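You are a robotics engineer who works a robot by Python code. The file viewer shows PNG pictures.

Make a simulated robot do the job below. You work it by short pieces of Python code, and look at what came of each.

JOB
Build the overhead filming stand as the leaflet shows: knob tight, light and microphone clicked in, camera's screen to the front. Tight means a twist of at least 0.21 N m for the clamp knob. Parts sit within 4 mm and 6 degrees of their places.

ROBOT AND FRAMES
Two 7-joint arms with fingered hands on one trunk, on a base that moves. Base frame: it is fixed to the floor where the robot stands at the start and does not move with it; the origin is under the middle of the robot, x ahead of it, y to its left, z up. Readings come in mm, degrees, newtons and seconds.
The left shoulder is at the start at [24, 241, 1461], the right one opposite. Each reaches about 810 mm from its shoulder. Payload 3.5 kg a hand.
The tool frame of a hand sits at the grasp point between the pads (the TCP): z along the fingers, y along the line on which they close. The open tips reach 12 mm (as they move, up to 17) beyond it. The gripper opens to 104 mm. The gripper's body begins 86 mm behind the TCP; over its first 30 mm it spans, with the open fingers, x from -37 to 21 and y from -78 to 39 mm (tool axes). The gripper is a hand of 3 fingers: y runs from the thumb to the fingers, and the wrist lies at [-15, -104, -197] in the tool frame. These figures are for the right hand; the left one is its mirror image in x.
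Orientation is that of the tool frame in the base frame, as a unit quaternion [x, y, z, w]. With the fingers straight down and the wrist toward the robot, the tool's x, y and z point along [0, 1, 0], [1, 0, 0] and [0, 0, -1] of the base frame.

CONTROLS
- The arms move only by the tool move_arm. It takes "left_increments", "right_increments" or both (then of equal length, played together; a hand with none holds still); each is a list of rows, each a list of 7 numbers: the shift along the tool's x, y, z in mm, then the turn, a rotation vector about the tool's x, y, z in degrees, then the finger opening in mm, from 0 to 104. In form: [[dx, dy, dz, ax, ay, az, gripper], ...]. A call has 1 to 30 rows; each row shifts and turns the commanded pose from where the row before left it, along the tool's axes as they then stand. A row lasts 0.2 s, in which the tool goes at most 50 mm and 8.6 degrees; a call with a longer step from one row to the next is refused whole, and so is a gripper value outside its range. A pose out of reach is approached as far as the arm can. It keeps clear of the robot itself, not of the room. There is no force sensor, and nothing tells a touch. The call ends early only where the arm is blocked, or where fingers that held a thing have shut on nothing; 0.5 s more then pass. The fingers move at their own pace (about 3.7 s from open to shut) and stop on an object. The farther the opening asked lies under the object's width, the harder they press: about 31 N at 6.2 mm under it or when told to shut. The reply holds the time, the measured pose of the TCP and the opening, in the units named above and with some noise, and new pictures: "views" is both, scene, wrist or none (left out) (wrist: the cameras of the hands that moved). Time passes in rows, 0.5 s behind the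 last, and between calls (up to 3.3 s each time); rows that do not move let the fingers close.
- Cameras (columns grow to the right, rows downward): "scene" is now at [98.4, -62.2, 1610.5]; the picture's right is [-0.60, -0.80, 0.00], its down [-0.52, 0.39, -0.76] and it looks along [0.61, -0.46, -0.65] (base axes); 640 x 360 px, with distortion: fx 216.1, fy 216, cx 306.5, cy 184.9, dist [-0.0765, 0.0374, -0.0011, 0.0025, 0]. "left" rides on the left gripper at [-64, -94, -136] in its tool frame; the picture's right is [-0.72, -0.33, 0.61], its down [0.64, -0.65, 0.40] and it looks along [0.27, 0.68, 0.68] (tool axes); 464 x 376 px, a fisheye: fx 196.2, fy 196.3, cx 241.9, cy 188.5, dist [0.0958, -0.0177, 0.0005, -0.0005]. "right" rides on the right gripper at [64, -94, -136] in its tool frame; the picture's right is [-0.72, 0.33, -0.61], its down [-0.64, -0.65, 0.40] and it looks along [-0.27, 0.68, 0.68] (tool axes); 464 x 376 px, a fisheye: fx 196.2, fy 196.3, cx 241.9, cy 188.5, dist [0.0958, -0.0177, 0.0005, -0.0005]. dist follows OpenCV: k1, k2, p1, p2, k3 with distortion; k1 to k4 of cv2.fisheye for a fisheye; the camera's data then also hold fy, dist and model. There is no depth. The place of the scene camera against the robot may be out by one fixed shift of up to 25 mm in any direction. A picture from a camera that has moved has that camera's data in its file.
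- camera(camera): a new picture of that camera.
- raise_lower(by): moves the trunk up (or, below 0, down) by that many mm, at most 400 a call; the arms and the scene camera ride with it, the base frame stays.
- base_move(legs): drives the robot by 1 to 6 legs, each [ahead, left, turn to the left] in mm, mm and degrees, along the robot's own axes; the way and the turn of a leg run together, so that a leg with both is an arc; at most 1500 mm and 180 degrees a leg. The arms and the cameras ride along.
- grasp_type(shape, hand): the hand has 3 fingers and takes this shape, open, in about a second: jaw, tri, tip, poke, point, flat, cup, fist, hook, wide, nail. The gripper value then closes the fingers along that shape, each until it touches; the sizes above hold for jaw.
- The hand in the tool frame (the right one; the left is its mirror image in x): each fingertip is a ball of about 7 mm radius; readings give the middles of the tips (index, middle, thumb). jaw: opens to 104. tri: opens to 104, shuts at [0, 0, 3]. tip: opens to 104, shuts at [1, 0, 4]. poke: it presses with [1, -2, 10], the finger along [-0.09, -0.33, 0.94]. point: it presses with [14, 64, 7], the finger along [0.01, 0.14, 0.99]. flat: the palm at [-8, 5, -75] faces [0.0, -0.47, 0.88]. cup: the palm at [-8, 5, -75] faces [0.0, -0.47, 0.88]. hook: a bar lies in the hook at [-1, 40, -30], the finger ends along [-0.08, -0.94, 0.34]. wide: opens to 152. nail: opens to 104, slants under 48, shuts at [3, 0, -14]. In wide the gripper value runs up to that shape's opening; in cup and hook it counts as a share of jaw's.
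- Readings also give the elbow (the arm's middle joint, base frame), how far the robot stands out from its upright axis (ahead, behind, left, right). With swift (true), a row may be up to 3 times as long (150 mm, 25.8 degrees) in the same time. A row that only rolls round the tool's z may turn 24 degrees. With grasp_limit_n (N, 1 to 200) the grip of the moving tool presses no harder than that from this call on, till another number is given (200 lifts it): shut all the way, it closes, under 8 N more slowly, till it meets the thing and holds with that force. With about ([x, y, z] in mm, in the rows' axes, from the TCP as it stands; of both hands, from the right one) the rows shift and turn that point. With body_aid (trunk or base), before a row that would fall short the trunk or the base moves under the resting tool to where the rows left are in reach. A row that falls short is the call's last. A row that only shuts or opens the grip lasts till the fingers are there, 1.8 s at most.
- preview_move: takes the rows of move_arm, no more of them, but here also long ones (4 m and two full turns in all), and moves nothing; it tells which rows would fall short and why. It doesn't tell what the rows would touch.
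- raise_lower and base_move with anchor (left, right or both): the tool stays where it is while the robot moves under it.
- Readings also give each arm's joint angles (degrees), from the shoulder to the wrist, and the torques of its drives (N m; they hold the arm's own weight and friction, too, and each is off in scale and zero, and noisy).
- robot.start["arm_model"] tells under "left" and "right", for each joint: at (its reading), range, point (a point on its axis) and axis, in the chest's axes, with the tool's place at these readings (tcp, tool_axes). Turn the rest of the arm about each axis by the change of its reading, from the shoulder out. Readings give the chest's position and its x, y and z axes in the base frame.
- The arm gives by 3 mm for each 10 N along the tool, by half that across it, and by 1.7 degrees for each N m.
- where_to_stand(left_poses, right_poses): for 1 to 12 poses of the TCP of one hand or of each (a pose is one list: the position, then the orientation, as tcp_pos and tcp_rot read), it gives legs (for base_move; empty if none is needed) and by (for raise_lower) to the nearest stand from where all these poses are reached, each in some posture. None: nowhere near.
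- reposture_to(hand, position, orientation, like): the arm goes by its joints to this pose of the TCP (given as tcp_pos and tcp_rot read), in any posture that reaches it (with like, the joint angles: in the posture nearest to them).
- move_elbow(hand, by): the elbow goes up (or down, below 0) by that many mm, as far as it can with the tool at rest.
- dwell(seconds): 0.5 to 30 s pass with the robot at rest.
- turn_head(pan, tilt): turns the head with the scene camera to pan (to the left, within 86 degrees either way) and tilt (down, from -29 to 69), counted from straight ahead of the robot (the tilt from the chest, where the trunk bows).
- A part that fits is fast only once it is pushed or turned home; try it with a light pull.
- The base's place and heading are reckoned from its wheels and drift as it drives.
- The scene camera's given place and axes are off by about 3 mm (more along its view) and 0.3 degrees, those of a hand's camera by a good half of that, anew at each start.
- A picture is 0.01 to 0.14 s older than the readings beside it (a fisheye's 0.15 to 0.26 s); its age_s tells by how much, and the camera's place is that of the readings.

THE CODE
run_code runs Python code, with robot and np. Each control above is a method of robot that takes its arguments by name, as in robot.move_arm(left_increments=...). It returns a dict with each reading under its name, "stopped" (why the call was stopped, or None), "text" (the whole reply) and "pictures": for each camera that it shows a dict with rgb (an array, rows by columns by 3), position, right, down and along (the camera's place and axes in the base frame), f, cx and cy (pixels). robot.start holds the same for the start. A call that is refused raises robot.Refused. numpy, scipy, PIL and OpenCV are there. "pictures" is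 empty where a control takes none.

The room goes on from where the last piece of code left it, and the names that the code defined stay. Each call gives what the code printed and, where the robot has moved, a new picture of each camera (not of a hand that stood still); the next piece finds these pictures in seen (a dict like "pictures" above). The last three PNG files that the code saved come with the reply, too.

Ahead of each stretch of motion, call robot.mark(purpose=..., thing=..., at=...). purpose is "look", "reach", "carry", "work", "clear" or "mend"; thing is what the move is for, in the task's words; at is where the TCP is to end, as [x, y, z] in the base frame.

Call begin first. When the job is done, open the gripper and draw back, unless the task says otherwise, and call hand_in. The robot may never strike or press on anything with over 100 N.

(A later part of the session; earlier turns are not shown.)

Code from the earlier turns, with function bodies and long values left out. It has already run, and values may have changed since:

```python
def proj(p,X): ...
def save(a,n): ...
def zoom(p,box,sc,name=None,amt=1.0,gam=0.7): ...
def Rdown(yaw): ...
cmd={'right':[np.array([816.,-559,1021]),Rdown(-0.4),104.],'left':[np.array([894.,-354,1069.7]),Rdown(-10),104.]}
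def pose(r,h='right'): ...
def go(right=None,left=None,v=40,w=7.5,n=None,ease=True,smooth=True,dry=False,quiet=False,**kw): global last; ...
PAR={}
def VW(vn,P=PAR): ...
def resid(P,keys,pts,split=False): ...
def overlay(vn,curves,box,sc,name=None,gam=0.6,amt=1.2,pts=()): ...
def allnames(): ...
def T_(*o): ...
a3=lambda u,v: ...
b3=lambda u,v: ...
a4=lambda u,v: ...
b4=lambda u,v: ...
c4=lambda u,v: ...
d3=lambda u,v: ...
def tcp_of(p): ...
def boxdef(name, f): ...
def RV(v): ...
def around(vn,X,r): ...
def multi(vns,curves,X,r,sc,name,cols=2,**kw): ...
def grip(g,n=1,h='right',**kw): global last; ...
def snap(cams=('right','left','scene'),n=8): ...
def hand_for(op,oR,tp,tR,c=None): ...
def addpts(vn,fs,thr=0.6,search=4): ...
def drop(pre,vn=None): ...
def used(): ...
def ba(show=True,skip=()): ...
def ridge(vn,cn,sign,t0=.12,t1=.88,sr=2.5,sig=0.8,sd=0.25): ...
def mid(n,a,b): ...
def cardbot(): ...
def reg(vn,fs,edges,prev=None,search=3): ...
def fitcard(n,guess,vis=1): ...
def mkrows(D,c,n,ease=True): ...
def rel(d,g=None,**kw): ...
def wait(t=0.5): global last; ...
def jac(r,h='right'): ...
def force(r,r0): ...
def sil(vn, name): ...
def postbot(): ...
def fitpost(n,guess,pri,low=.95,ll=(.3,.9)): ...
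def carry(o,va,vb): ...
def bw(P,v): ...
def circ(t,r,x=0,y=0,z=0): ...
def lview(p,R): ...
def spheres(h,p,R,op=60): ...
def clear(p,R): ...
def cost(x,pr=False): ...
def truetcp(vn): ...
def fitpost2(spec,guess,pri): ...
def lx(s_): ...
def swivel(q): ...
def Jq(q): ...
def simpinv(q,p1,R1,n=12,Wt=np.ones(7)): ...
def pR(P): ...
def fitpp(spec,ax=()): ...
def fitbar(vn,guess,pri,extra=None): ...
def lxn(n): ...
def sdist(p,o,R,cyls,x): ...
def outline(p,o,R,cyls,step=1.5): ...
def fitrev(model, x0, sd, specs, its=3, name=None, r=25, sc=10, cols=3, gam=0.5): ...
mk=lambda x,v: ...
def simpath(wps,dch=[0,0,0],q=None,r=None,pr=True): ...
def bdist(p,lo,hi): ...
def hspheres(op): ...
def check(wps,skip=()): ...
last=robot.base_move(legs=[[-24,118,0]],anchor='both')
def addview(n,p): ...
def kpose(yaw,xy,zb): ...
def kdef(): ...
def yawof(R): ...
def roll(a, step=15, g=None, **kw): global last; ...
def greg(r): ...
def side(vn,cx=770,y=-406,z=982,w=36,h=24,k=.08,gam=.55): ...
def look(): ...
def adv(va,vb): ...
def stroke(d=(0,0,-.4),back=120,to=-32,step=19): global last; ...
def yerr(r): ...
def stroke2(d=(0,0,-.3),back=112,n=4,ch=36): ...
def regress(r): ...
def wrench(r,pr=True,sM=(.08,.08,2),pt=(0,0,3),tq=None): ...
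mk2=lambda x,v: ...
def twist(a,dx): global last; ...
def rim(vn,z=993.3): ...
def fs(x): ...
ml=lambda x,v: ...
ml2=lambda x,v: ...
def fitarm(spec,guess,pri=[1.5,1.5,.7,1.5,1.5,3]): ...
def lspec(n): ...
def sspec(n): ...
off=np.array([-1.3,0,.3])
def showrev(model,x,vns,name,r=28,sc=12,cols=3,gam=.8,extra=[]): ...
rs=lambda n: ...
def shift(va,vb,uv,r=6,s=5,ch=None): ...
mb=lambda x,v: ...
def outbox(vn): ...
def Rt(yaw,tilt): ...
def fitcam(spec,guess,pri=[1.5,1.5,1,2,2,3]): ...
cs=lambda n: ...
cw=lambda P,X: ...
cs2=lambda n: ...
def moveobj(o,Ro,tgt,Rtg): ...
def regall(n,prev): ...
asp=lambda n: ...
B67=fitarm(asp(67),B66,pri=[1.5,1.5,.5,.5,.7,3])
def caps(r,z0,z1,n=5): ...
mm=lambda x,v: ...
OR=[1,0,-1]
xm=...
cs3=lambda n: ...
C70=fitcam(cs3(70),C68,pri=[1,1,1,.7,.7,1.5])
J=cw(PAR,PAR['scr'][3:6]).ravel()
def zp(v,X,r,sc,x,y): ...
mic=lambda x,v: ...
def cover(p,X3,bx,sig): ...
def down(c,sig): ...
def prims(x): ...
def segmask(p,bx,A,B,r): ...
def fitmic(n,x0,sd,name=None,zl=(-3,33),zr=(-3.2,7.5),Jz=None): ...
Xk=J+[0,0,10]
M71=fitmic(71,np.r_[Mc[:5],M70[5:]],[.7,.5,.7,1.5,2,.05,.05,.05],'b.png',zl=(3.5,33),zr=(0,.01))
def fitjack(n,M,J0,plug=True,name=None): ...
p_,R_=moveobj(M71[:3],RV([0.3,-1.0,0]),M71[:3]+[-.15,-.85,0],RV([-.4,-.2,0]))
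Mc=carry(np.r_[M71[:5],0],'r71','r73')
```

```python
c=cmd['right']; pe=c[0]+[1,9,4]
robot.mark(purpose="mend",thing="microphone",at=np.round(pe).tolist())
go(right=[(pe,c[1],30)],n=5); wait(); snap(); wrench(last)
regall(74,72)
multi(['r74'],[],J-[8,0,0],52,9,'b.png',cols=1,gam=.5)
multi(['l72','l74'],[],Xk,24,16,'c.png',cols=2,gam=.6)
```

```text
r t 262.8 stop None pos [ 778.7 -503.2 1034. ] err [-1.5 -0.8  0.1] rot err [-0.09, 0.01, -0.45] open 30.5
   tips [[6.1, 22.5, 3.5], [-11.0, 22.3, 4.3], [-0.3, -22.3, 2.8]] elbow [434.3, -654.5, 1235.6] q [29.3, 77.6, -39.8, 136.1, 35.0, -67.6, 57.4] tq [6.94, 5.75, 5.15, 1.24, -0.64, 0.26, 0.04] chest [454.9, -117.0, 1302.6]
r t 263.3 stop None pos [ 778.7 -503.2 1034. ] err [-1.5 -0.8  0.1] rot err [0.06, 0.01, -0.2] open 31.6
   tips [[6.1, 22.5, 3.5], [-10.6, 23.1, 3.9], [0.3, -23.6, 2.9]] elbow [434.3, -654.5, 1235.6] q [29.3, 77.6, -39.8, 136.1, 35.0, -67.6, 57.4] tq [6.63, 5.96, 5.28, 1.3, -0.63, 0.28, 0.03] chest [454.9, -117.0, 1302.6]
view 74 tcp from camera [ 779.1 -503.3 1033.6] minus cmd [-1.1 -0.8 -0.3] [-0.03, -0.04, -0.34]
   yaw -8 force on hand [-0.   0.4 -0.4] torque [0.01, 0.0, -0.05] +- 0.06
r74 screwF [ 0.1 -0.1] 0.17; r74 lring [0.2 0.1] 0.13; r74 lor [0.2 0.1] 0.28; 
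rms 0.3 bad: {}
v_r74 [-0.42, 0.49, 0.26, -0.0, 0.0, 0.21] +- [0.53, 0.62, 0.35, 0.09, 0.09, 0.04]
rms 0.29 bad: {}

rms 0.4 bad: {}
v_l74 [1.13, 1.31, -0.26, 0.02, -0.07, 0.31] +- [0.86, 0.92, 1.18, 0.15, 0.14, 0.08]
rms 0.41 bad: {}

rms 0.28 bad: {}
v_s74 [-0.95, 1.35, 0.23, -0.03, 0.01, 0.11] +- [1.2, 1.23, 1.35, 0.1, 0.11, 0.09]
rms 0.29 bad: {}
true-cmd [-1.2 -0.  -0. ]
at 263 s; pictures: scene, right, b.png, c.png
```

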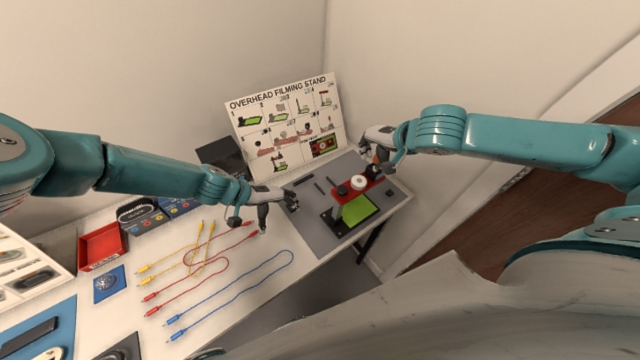

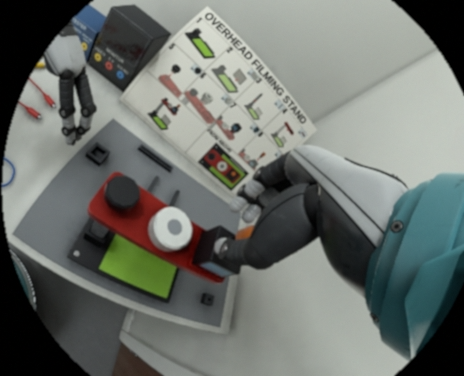

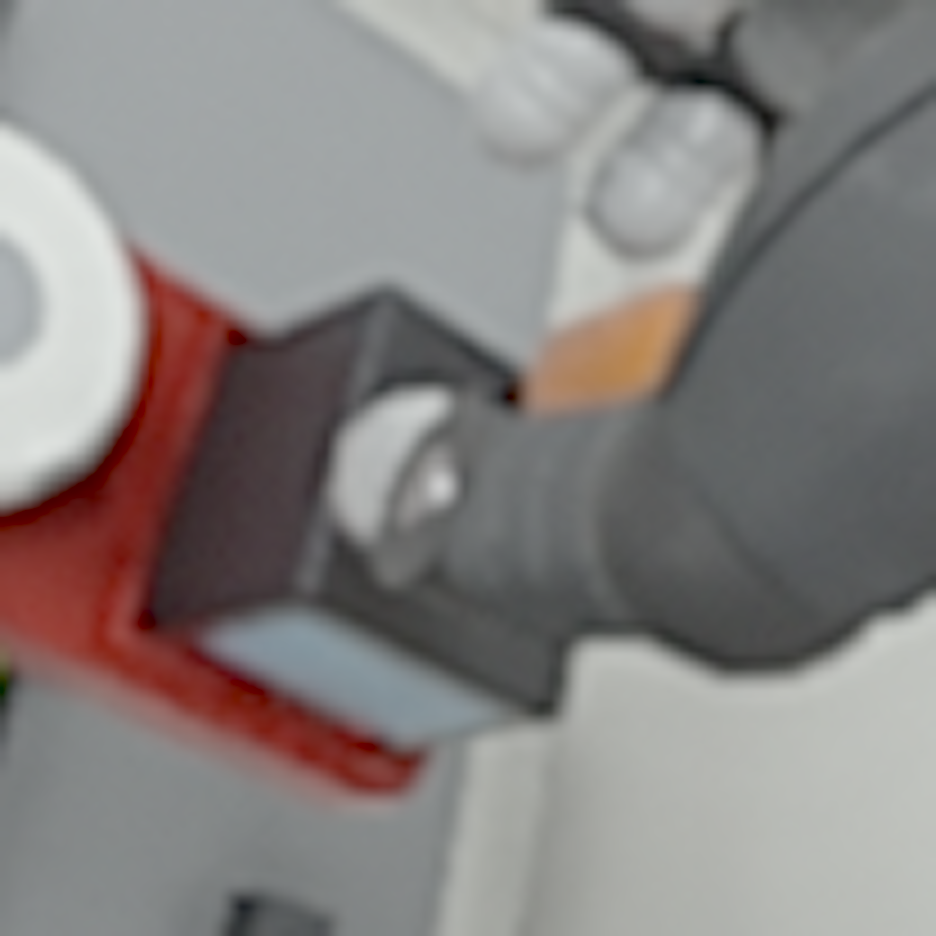

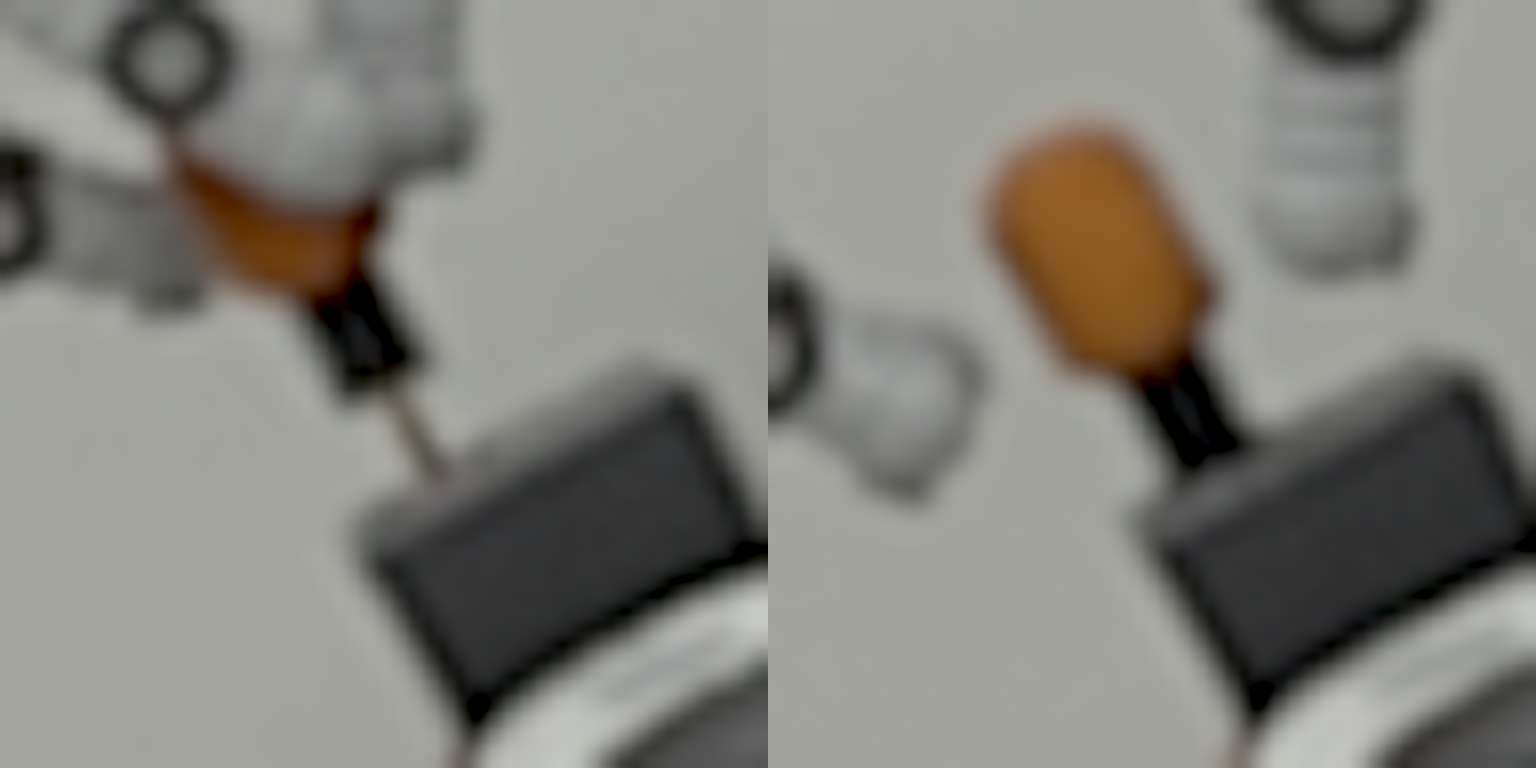

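```python
C74=fitcam([('r74','cmbTB',.1,.5),('r74','cmbVBL',.15,.7),('r74','cmbsT',.15,.85),('r74','cmbsL',.15,.85),('l74','cmbTR',.1,.45),('l74','cmbVFL',.1,.5),('l74','cmbVBL',.1,.5),('s74','cmbVBL',.2,.7)],C70,pri=[2,2,1,1.5,1.5,2])
B74=fitarm(asp(74),B67,pri=[1.5,2,.5,1,.7,3])
J=cw(PAR,PAR['scr'][3:6]).ravel(); print('jack',J)
uv=proj(VW('r74'),J+[0,0,26]).ravel()
xm74=fitrev(mm,np.r_[J+[0,0,26],9.3,5.8,0,0],[1,.5,1.5,.2,.3,1,2],[('l74',OR,-1,3,None)],name='a.png',r=16,sc=12,cols=1)
multi(['r74','l74','s74'],['cmb','barT','barUF'],J-[8,0,10],52,5,'b.png',cols=3,gam=.5)
```

```text
rms 0.62 bad: {}
rms 0.69 bad: {}
cam [771.24, -522.41, 1006.86, -1.04, 0.79, 0.84] +- [0.14, 0.23, 0.23, 0.69, 0.52, 0.38]
rms 0.7 bad: {}
bottom centre [ 770.8 -523.   972.2]
rms 1.7 bad: {('r74', 'barUF'): 0.9, ('r74', 'barTB'): -0.8, ('l74', 'barTL'): -0.2, ('l74', 'barTB'): -0.7, ('s74', 'barTB'): -0.2, ('s74', 'barUF'): 0.6}
rms 1.38 bad: {('r74', 'barTB'): -0.6, ('s74', 'barUF'): 0.7}
bar [769.69, -406.98, 973.09, 0.21, 0.31, 1.41] +- [0.12, 0.09, 0.1, 0.28, 0.35, 0.14]
rms 1.36 bad: {('r74', 'barTB'): -0.7, ('s74', 'barUF'): 0.6}
h1 [[ 771.1 -465.1  972.9]] h2 [[ 772.5 -520.6  972.7]]
jack [ 779.6 -522.3 1007.7]
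[778.87, -522.4, 1034.3, 8.49, 4.84, -0.05, -1.43] +- [0.16, 0.5, 0.21, 0.12, 0.21, 1.0, 1.39] [('l74', 26, 0.26)]
at 263 s; pictures: a.png, b.png
```

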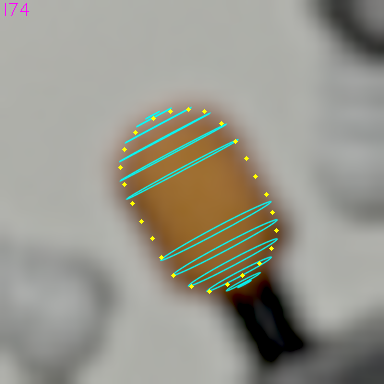

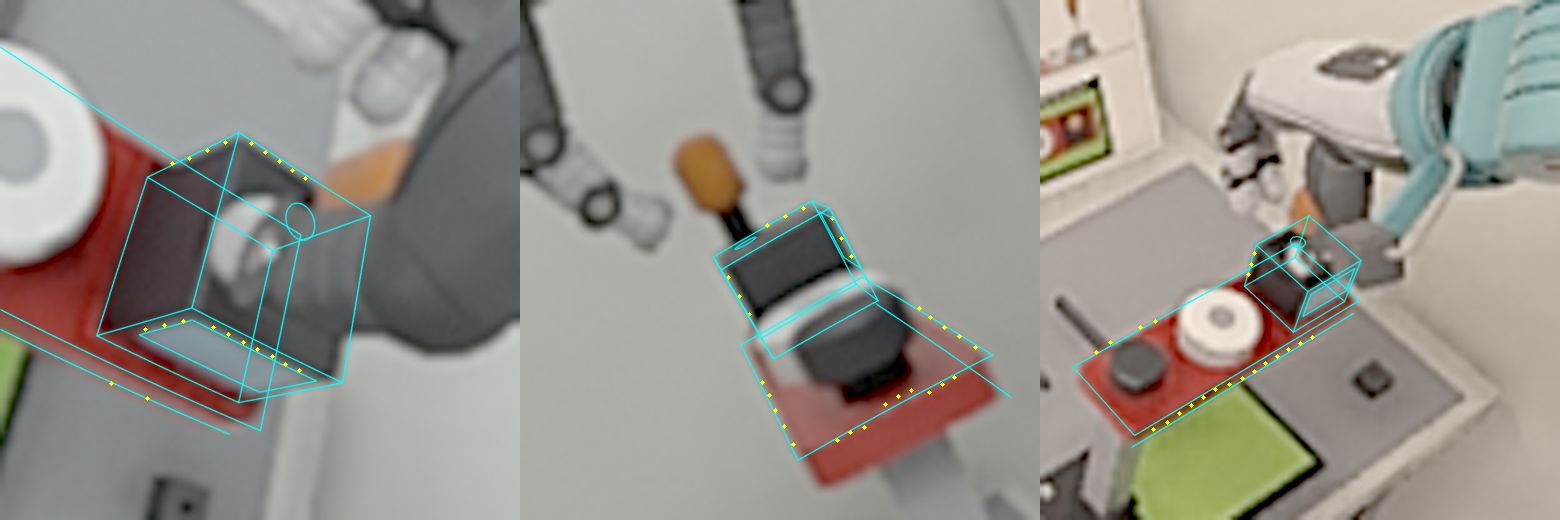

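```python
mtop=np.array([779.0,-522.3,1049.0]); Rj=Rdown(-8)
pn=mtop+[0,0,12]-Rj@np.array([-2.3,1.2,3.5])-off; c=cmd['right']
robot.mark(purpose="reach",thing="microphone",at=np.round(pn).tolist())
go(right=[(c[0]+[0,-3,24],c[1],26),(pn,Rj,10)],n=5,grasp_limit_n=20); grip(0); snap()
regall(75,74); tp,tR=truetcp('r75')
multi(['r75'],[],mtop,42,10,'b.png',cols=1,gam=.55)
multi(['l75'],[],mtop,24,16,'c.png',cols=1,gam=.6)
T3=np.array(last['right_fingertips']); A_=2*(T3[1:,:2]-T3[0,:2]); cc=np.linalg.solve(A_,(T3[1:,:2]**2).sum(1)-(T3[0,:2]**2).sum()); print('nest',cc,np.linalg.norm(T3[0,:2]-cc),'mic top in tool',tR.T@(mtop-tp))
```

```text
r t 264.7 stop None pos [ 777.  -521.2 1065. ] err [-2.4 -1.3  0.8] rot err [-0.06, 0.25, -0.28] open 14.2
   tips [[5.6, 11.0, 3.4], [-10.9, 11.3, 3.6], [0.9, -9.5, 2.1]] elbow [427.0, -659.0, 1263.0] q [33.9, 82.1, -35.4, 131.0, 54.6, -64.8, 49.1] tq [6.76, 6.63, 5.56, 0.87, -0.6, 0.36, 0.06] chest [454.9, -117.0, 1302.6]
r t 265.8 stop None pos [ 777.  -521.2 1064.9] err [-2.4 -1.3  0.7] rot err [0.01, 0.16, -0.28] open 0.1
   tips [[8.0, 2.6, 3.5], [-10.7, 1.8, 3.5], [0.3, -2.1, 2.7]] elbow [427.0, -659.0, 1263.0] q [33.8, 82.1, -35.4, 131.0, 54.5, -64.8, 49.2] tq [6.75, 6.2, 5.62, 0.86, -0.47, 0.34, 0.03] chest [454.9, -117.0, 1302.6]
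view 75 tcp from camera [ 778.6 -520.5 1065. ] minus cmd [-0.9 -0.7  0.8] [-0.16, 0.14, -0.22]
r75 screwF [-0.8  0.1] 0.06; r75 lring [-0.5 -0. ] 0.11; r75 lor [-0.4 -0.1] 0.27; 
rms 0.29 bad: {}
v_r75 [0.27, 0.22, -0.03, -0.09, -0.03, 0.17] +- [0.65, 0.73, 0.42, 0.1, 0.09, 0.04]
rms 0.29 bad: {}

rms 0.39 bad: {}
v_l75 [1.16, 1.31, -0.24, 0.02, -0.07, 0.31] +- [0.86, 0.92, 1.18, 0.15, 0.14, 0.08]
rms 0.4 bad: {}

rms 0.29 bad: {}
v_s75 [-0.96, 1.35, 0.24, -0.03, 0.01, 0.11] +- [1.2, 1.23, 1.35, 0.1, 0.11, 0.09]
rms 0.29 bad: {}
true-cmd [-0.3 -0.4  0.9]
nest [-1.7  9.8] 12.055646617441639 mic top in tool [-1.9  0.2 16.1]
at 266 s; pictures: scene, right, b.png, c.png
```

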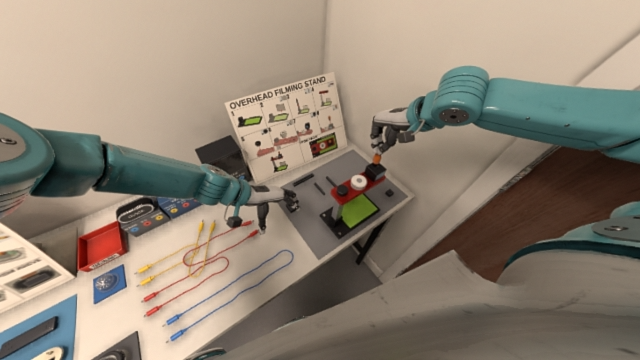

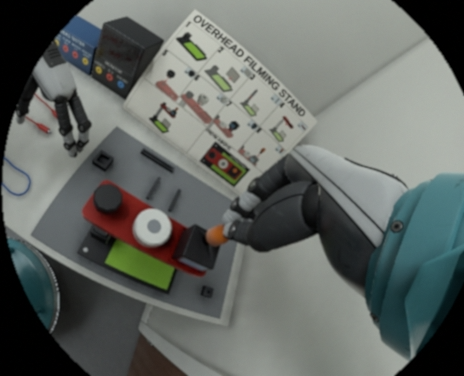

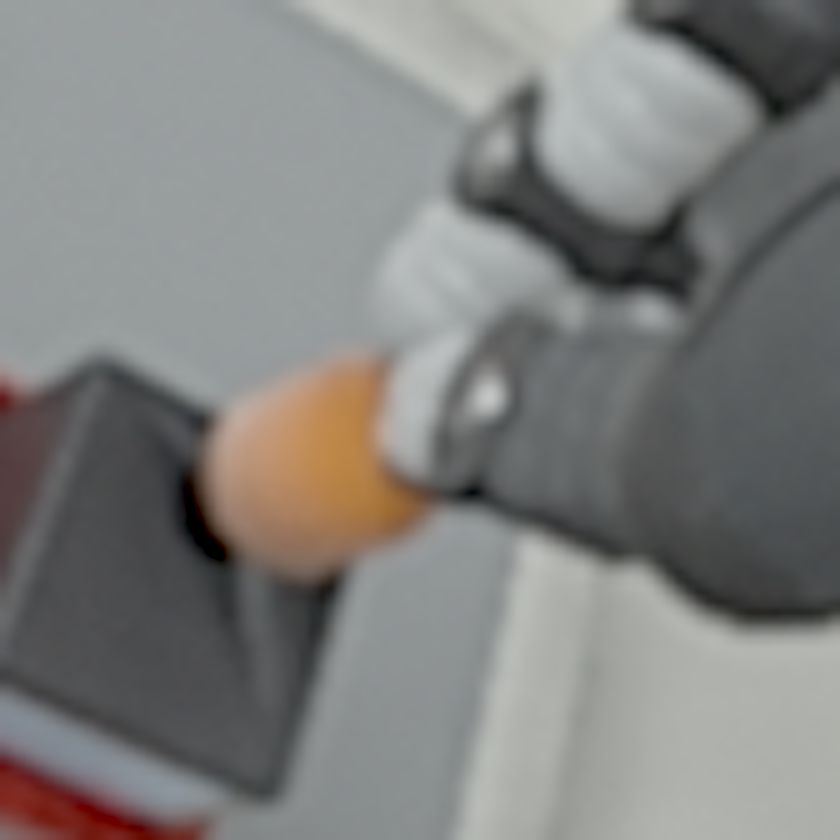

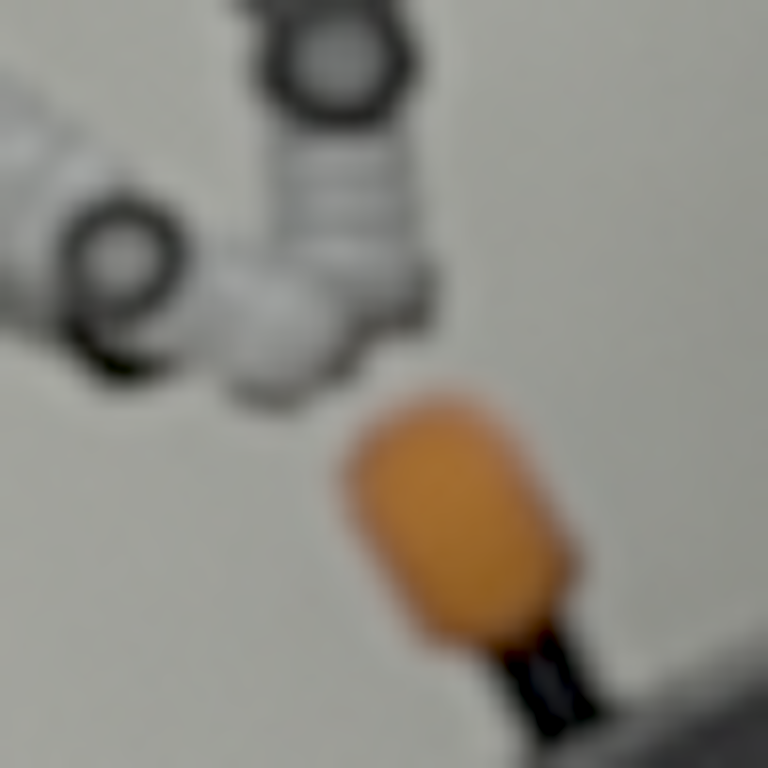

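```python
robot.mark(purpose="work",thing="microphone",at=[780,-521,1049])
sh=Rj@np.array([-1.0,0.6,0])
for d,n_ in ((sh+[0,0,-8],3),([0,0,-3],2),([0,0,-2.5],2),([0,0,-2],2),([0,0,-2],2)):
    rel(d,n=n_,quiet=True); x=wrench(last); print(round(cmd['right'][0][2],1), pose(last)[0], last['right_fingertips'],last['stopped'])
    if x[2]>13 or np.hypot(*x[:2])>4.5 or last['stopped']: break
snap(); regall(76,75)
multi(['r75','r76'],[],mtop-[0,0,20],42,9,'b.png',cols=2,gam=.55)
multi(['l75','l76'],[],mtop-[0,0,25],26,15,'c.png',cols=2,gam=.6)
```

```text
yaw -8 force on hand [-1.  -0.5  4.3] torque [0.02, 0.01, 0.02] +- 0.05
1056.2 [ 778.4 -522.9 1058.5] [[6.4, 3.6, 4.2], [-10.7, 1.8, 3.5], [-0.6, -4.0, 0.9]] None
   yaw -8 force on hand [-0.1 -1.9  8.9] torque [-0.02, 0.03, 0.04] +- 0.05
1053.2 [ 778.9 -522.8 1058.5] [[5.8, 4.8, 4.6], [-10.7, 1.8, 3.5], [-1.1, -3.8, 1.4]] None
   yaw -8 force on hand [-1.8 -2.  13.7] torque [-0.04, -0.0, 0.03] +- 0.05
1050.7 [ 779.2 -522.  1058. ] [[5.8, 4.8, 4.6], [-10.7, 1.8, 3.5], [-1.1, -3.8, 1.4]] None
view 76 tcp from camera [ 780.5 -522.3 1058.1] minus cmd [ 0.6 -1.4  7.4] [-0.51, -0.31, -0.19]
r76 screwF [ 0.9 -0.3] 0.09; r76 lring [ 0.4 -0.3] 0.18; r76 lor [ 0.5 -0.3] 0.27; 
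rms 0.29 bad: {}
v_r76 [-0.61, 0.8, 0.48, -0.0, 0.07, 0.13] +- [0.63, 0.69, 0.4, 0.1, 0.09, 0.04]
rms 0.29 bad: {}

rms 0.4 bad: {}
v_l76 [1.13, 1.34, -0.12, 0.03, -0.08, 0.32] +- [0.86, 0.93, 1.18, 0.15, 0.14, 0.08]
rms 0.39 bad: {}

rms 0.26 bad: {}
v_s76 [-0.89, 1.27, 0.13, -0.02, 0.01, 0.08] +- [1.2, 1.23, 1.35, 0.1, 0.11, 0.09]
rms 0.26 bad: {}
true-cmd [-0.  -0.4  7.8]
at 268 s; pictures: scene, right, b.png, c.png
```

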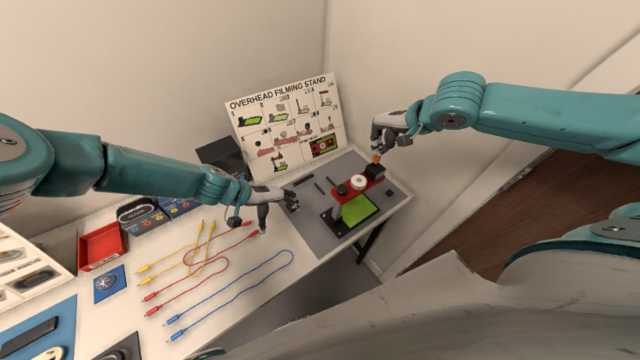

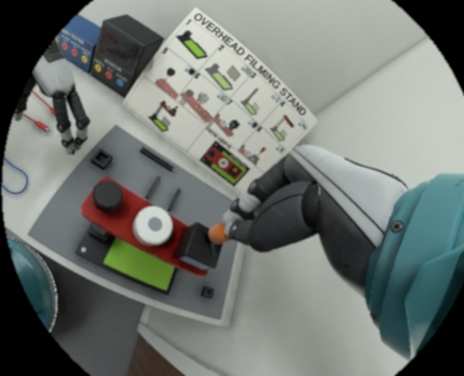

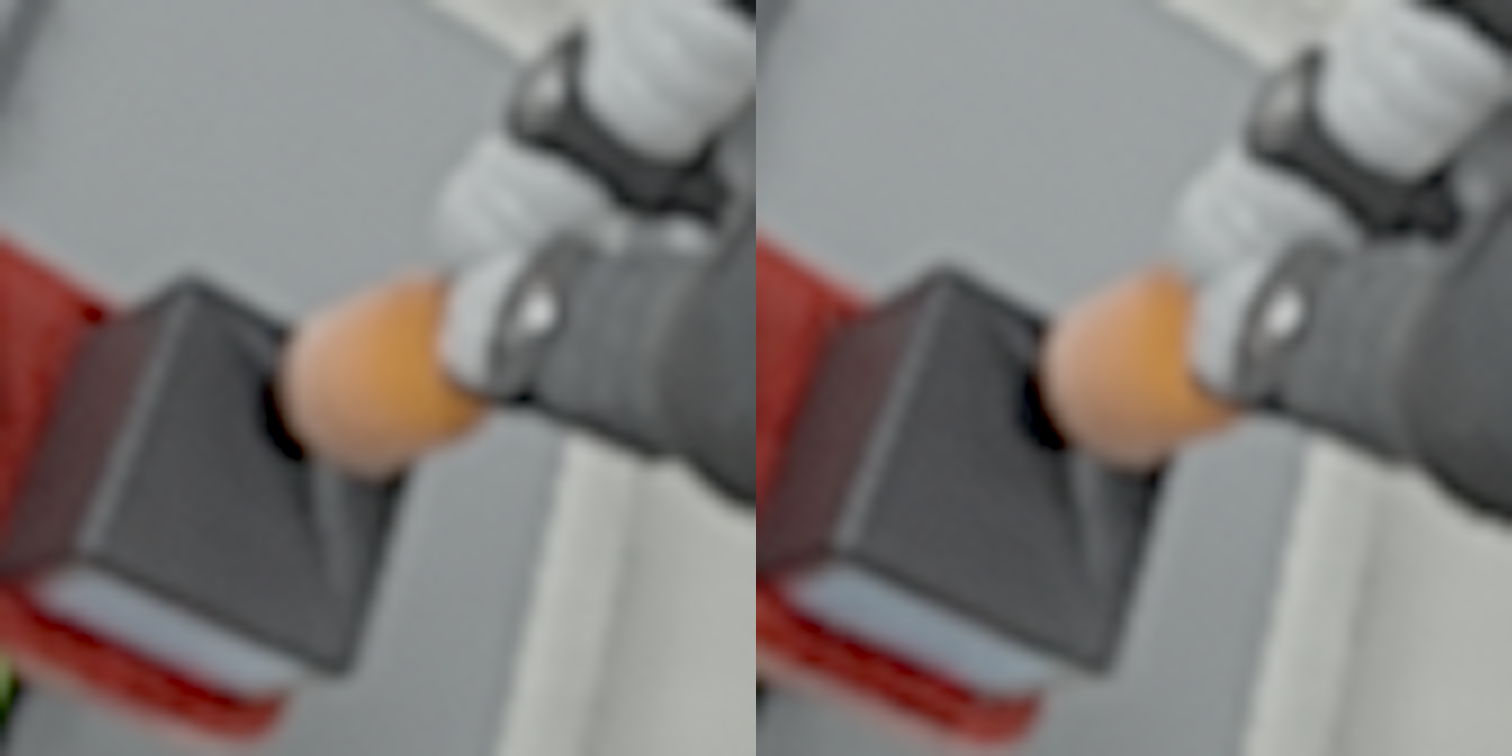

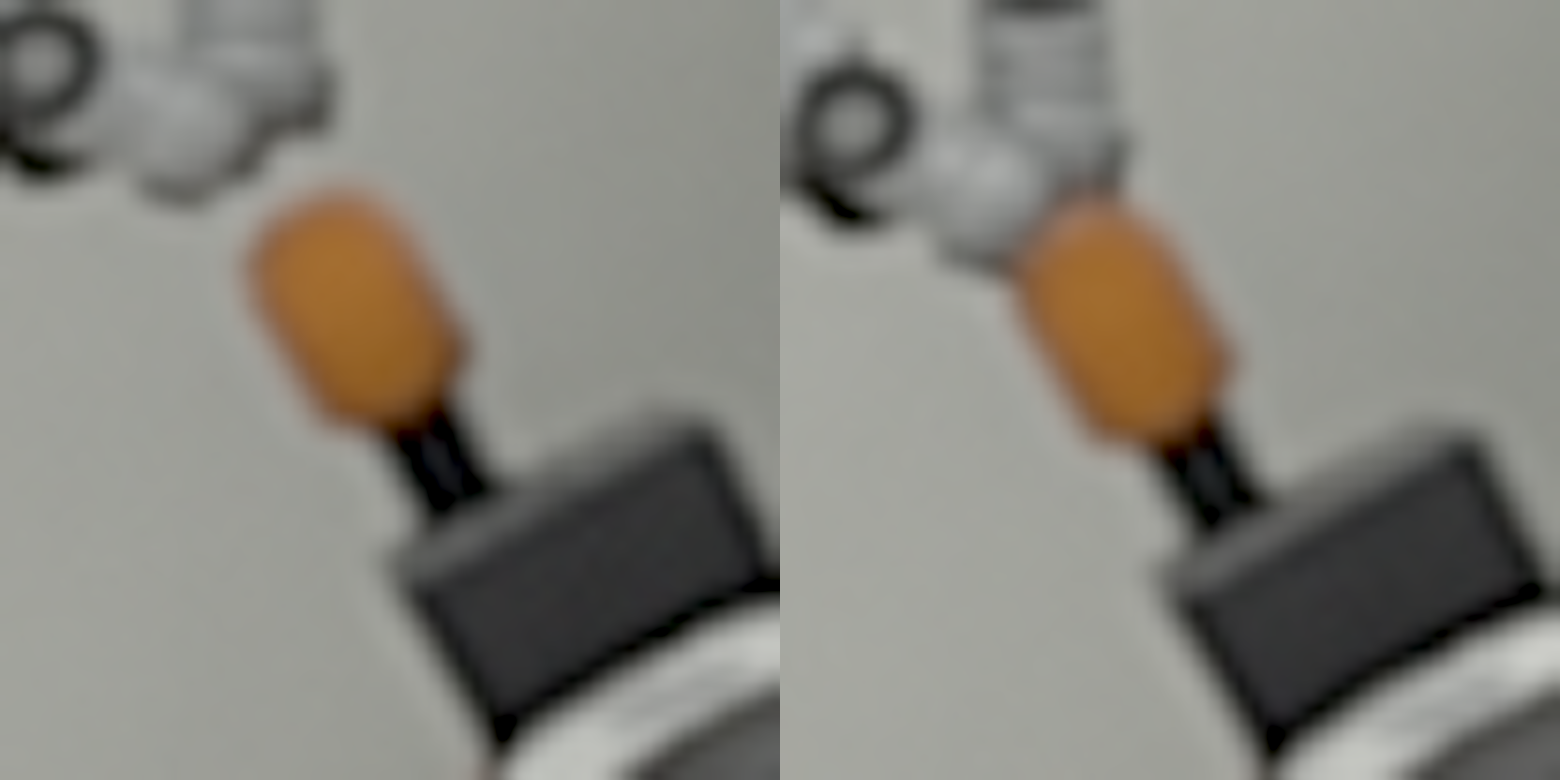

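```python
cs4=lambda n:[('r%d'%n,'cmbTB',.1,.4),('r%d'%n,'cmbTR',.15,.6),('r%d'%n,'cmbVBL',.15,.6),('r%d'%n,'cmbsT',.15,.85),('l%d'%n,'cmbTR',.1,.45),('l%d'%n,'cmbVFL',.1,.5),('l%d'%n,'cmbVBL',.1,.5),('s%d'%n,'cmbVBL',.2,.7),('s%d'%n,'cmbTR',.15,.5)]
C75=fitcam(cs4(75),C74,pri=[2,2,1,1,1,2]); print(cw(PAR,[8.34,0,27]))
C76=fitcam(cs4(76),C74,pri=[2,2,1,1,1,2]); gm=cw(PAR,[8.34,0,27]).ravel(); print(gm)
c=cmd['right']; gm[2]=1034; pq=gm-Rj@np.array([-2.2,-0.8,3.3])-[-0.8,-0.3,0.3]
robot.mark(purpose="reach",thing="microphone",at=np.round(pq).tolist())
go(right=[(np.r_[c[0][:2],1063],Rj,0)],n=2,quiet=True); grip(32)
go(right=[(pq,Rj,34)],n=4); wait(); snap(); regall(77,75)
C77=fitcam([s_ for s_ in cs4(77) if s_[:2] not in(('r77','cmbTR'),('s77','cmbTR'))],C76,pri=[1,1,1,1,1,1]); gm=cw(PAR,[8.34,0,27]).ravel()
tp,tR=truetcp('r77'); print(gm,'in tool',tR.T@(gm-tp))
bx=around('r68',xm[:3],36)
save(np.hstack([zoom(VW(v),bx,7,None,1.2,.55) for v in('r68','r69','r77')]),'a.png')
multi(['l75','l77'],[],mtop-[0,0,25],26,15,'c.png',cols=2,gam=.6)
```

```text
rms 0.53 bad: {}
rms 0.52 bad: {}
cam [771.01, -521.44, 1007.03, -1.55, 0.32, 0.74] +- [0.13, 0.19, 0.3, 0.7, 0.63, 0.47]
rms 0.54 bad: {}
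bottom centre [ 770.8 -522.4  972.4]
[[ 779.5 -520.6 1034. ]]
rms 0.6 bad: {}
rms 0.59 bad: {}
cam [772.52, -521.97, 1006.63, -1.13, 0.65, 1.07] +- [0.13, 0.18, 0.27, 0.67, 0.58, 0.44]
rms 0.59 bad: {}
bottom centre [ 772.1 -522.7  972. ]
[ 781.2 -521.3 1033.5]
r t 270.0 stop None pos [ 777.9 -522.6 1062.5] err [-2.  -1.7 -0.5] rot err [-0.08, 0.09, -0.19] open 32.8
   tips [[5.7, 22.3, 3.9], [-10.6, 22.7, 4.5], [-0.3, -24.1, 3.1]] elbow [429.0, -659.3, 1267.3] q [33.5, 82.2, -35.4, 130.9, 54.3, -64.4, 49.2] tq [6.65, 6.34, 5.61, 0.76, -0.47, 0.37, 0.02] chest [455.4, -117.1, 1302.0]
r t 271.1 stop None pos [ 781.3 -519.9 1037.3] err [-1.8 -1.   0.3] rot err [-0.08, 0.09, -0.19] open 33.6
   tips [[7.0, 23.8, 3.5], [-10.6, 22.7, 4.5], [0.7, -25.5, 3.3]] elbow [430.2, -656.9, 1248.3] q [30.9, 80.1, -37.4, 129.6, 49.4, -62.4, 50.4] tq [6.43, 6.49, 5.61, 0.89, -0.57, 0.41, 0.04] chest [455.4, -117.1, 1302.0]
r t 271.6 stop None pos [ 781.2 -520.  1037.4] err [-1.9 -1.1  0.4] rot err [-0.08, 0.09, -0.19] open 33.6
   tips [[7.0, 23.8, 3.5], [-10.6, 22.7, 4.5], [0.7, -25.5, 3.3]] elbow [431.0, -656.0, 1249.2] q [30.9, 80.2, -37.4, 129.6, 49.4, -62.4, 50.4] tq [6.9, 6.99, 5.49, 0.99, -0.47, 0.33, 0.03] chest [455.4, -117.1, 1302.0]
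view 77 tcp from camera [ 781.5 -520.5 1038.3] minus cmd [-1.5 -1.6  1.3] [-0.14, 0.01, -0.09]
r77 screwF [0.8 0.1] 0.07; r77 lring [ 0.5 -0.3] 0.13; r77 lor [ 0.6 -0.3] 0.24; 
rms 0.31 bad: {}
v_r77 [-0.17, 1.49, -0.69, -0.04, 0.02, 0.04] +- [0.58, 0.65, 0.37, 0.09, 0.09, 0.04]
rms 0.31 bad: {}

rms 0.41 bad: {}
v_l77 [1.28, 1.34, -0.33, 0.0, -0.07, 0.29] +- [0.86, 0.92, 1.18, 0.15, 0.14, 0.08]
rms 0.41 bad: {}

rms 0.27 bad: {}
v_s77 [-0.95, 1.33, 0.2, -0.03, 0.01, 0.11] +- [1.2, 1.23, 1.35, 0.1, 0.11, 0.09]
rms 0.28 bad: {}
true-cmd [-1.7 -0.1  0.6]
rms 0.64 bad: {}
rms 0.64 bad: {}
cam [772.3, -521.71, 1006.8, -1.95, 0.47, 1.0] +- [0.12, 0.27, 0.25, 0.65, 0.58, 0.48]
rms 0.64 bad: {}
bottom centre [ 772.  -522.9  972.1]
[ 780.9 -520.6 1033.7] in tool [-1.6 -0.3  3.9]
at 272 s; pictures: scene, right, a.png, c.png
```

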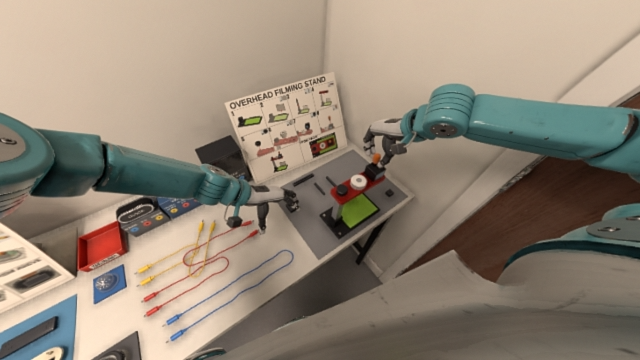

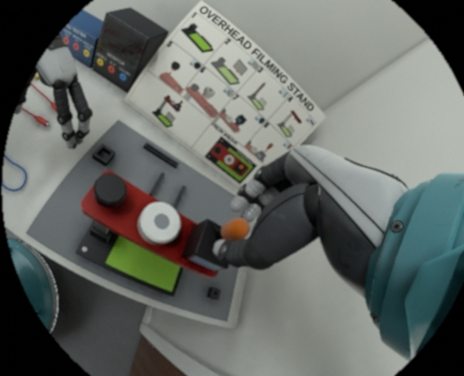

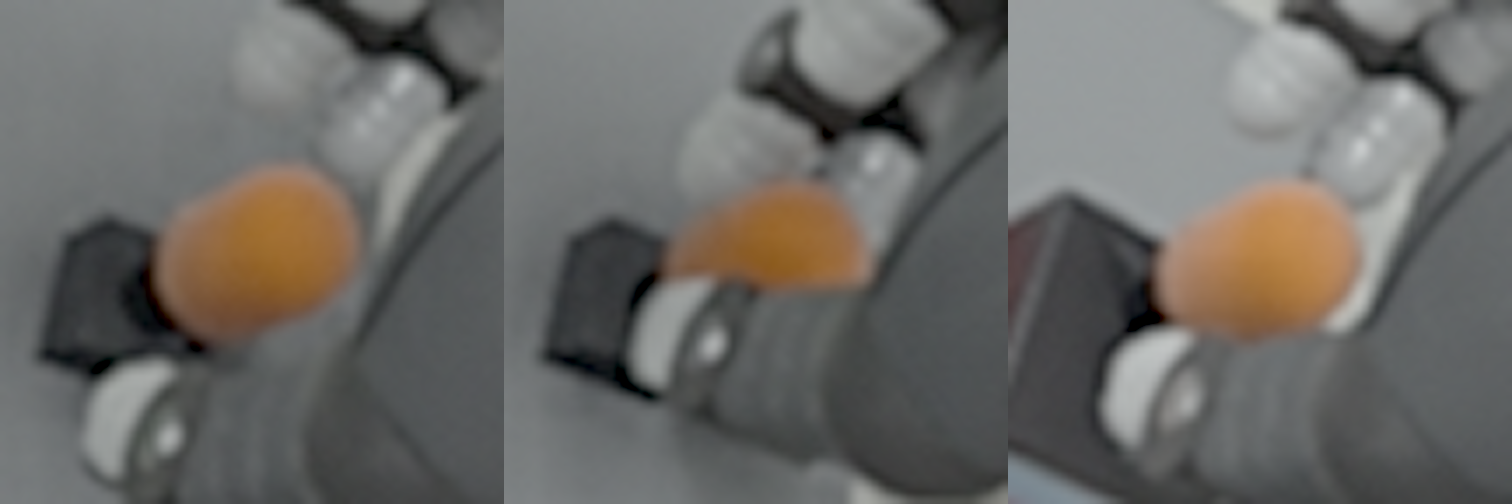

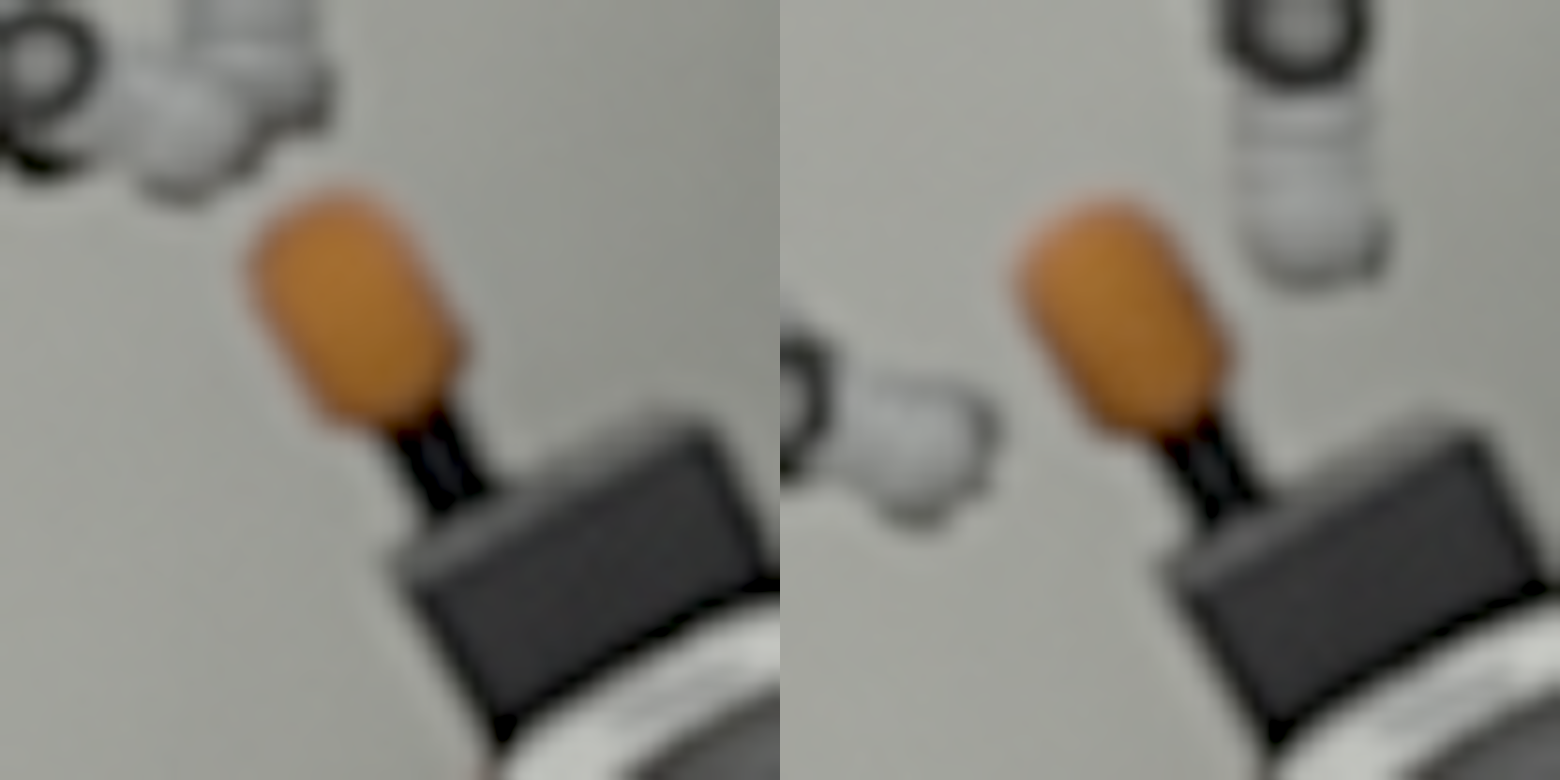

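```python
def relz(va,vb):
    p=VW(va); out={}
    for k,Xp,r_ in (('foam',gm,10),('camF',cw(PAR,[-20,20,-3]).ravel(),4.5),('camB',cw(PAR,[20,20,-4]).ravel(),4),('collar',gm-[0,0,14],3.5),('arm',np.array([745,-387,967.]),5)):
        u=proj(p,Xp).ravel(); A=np.stack([proj(p,Xp+e).ravel()-u for e in([1,0,0],[0,0,1])],1)
        out[k]=np.round(np.linalg.solve(A,shift(va,vb,u,r_,3)[0]),2).tolist()
    print(vb,out)
for vb in('l74','l75','l76'): relz('l77',vb)
robot.mark(purpose="work",thing="microphone",at=np.round(cmd['right'][0]+[0,0,3]).tolist())
grip(0,grasp_limit_n=6)
if last['right_opening']>17: grip(0)
snap(); relz('l77','l78')
rel([0,0,3],n=2); wait(); snap(); wrench(last); relz('l77','l79')
multi(['l77','l78','l79'],[],mtop-[0,0,25],26,10,'c.png',cols=3,gam=.6)
multi(['r77','r78','r79'],[],mtop-[0,0,45],42,6,'b.png',cols=3,gam=.55)
```

```text
l74 {'foam': [-1.45, 0.66], 'camF': [-1.2, 0.47], 'camB': [-1.16, 0.06], 'collar': [-1.35, 0.85], 'arm': [-0.96, -0.2]}
l75 {'foam': [-1.55, 0.33], 'camF': [-1.27, 0.28], 'camB': [-1.14, -0.21], 'collar': [-1.41, 0.02], 'arm': [-0.94, -0.15]}
l76 {'foam': [0.53, -1.72], 'camF': [0.64, -0.25], 'camB': [0.46, -0.7], 'collar': [0.58, -1.01], 'arm': [0.53, 0.24]}
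r t 273.3 stop None pos [ 781.1 -520.  1037.3] err [-2.  -1.1  0.3] rot err [-0.08, 0.09, -0.19] open 13.7
   tips [[5.2, 11.9, 4.1], [-11.1, 13.0, 4.0], [0.5, -15.8, 3.2]] elbow [431.0, -656.0, 1249.2] q [30.8, 80.2, -37.4, 129.6, 49.4, -62.4, 50.4] tq [6.84, 6.7, 5.72, 0.96, -0.53, 0.36, 0.01] chest [455.4, -117.1, 1302.0]
view 78 tcp from camera [ 781.5 -520.4 1038.2] minus cmd [-1.5 -1.5  1.2] [-0.15, 0.01, -0.09]
l78 {'foam': [1.29, 0.34], 'camF': [1.15, 0.58], 'camB': [1.18, 0.58], 'collar': [1.42, 0.62], 'arm': [0.09, 0.11]}
r t 274.0 stop None pos [ 780.9 -521.1 1038.9] err [-2.2 -2.2 -1.1] rot err [-0.08, 0.09, -0.19] open 13.4
   tips [[6.3, 11.1, 4.5], [-11.1, 13.0, 4.0], [0.5, -15.8, 3.2]] elbow [433.1, -657.2, 1252.1] q [31.1, 80.3, -37.2, 129.6, 49.8, -62.6, 50.2] tq [6.86, 6.97, 6.07, 1.16, -0.58, 0.47, 0.07] chest [455.4, -117.1, 1302.0]
r t 274.5 stop None pos [ 780.9 -521.  1038.9] err [-2.2 -2.1 -1.1] rot err [-0.08, 0.09, -0.19] open 13.4
   tips [[6.3, 11.1, 4.5], [-11.1, 13.0, 4.0], [0.5, -15.8, 3.2]] elbow [433.1, -657.2, 1252.1] q [31.1, 80.3, -37.2, 129.7, 49.8, -62.6, 50.2] tq [7.3, 6.56, 5.88, 1.09, -0.59, 0.42, 0.05] chest [455.4, -117.1, 1302.0]
view 79 tcp from camera [ 781.4 -519.8 1040. ] minus cmd [-1.7 -0.9 -0. ] [-0.11, 0.12, -0.24]
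   yaw -8 force on hand [ 0.2  0.1 -1.4] torque [0.01, 0.01, 0.03] +- 0.05
l79 {'foam': [1.11, 2.03], 'camF': [1.2, 2.25], 'camB': [1.2, 2.48], 'collar': [1.19, 2.65], 'arm': [0.09, -0.06]}
at 275 s; pictures: scene, right, c.png, b.png
```

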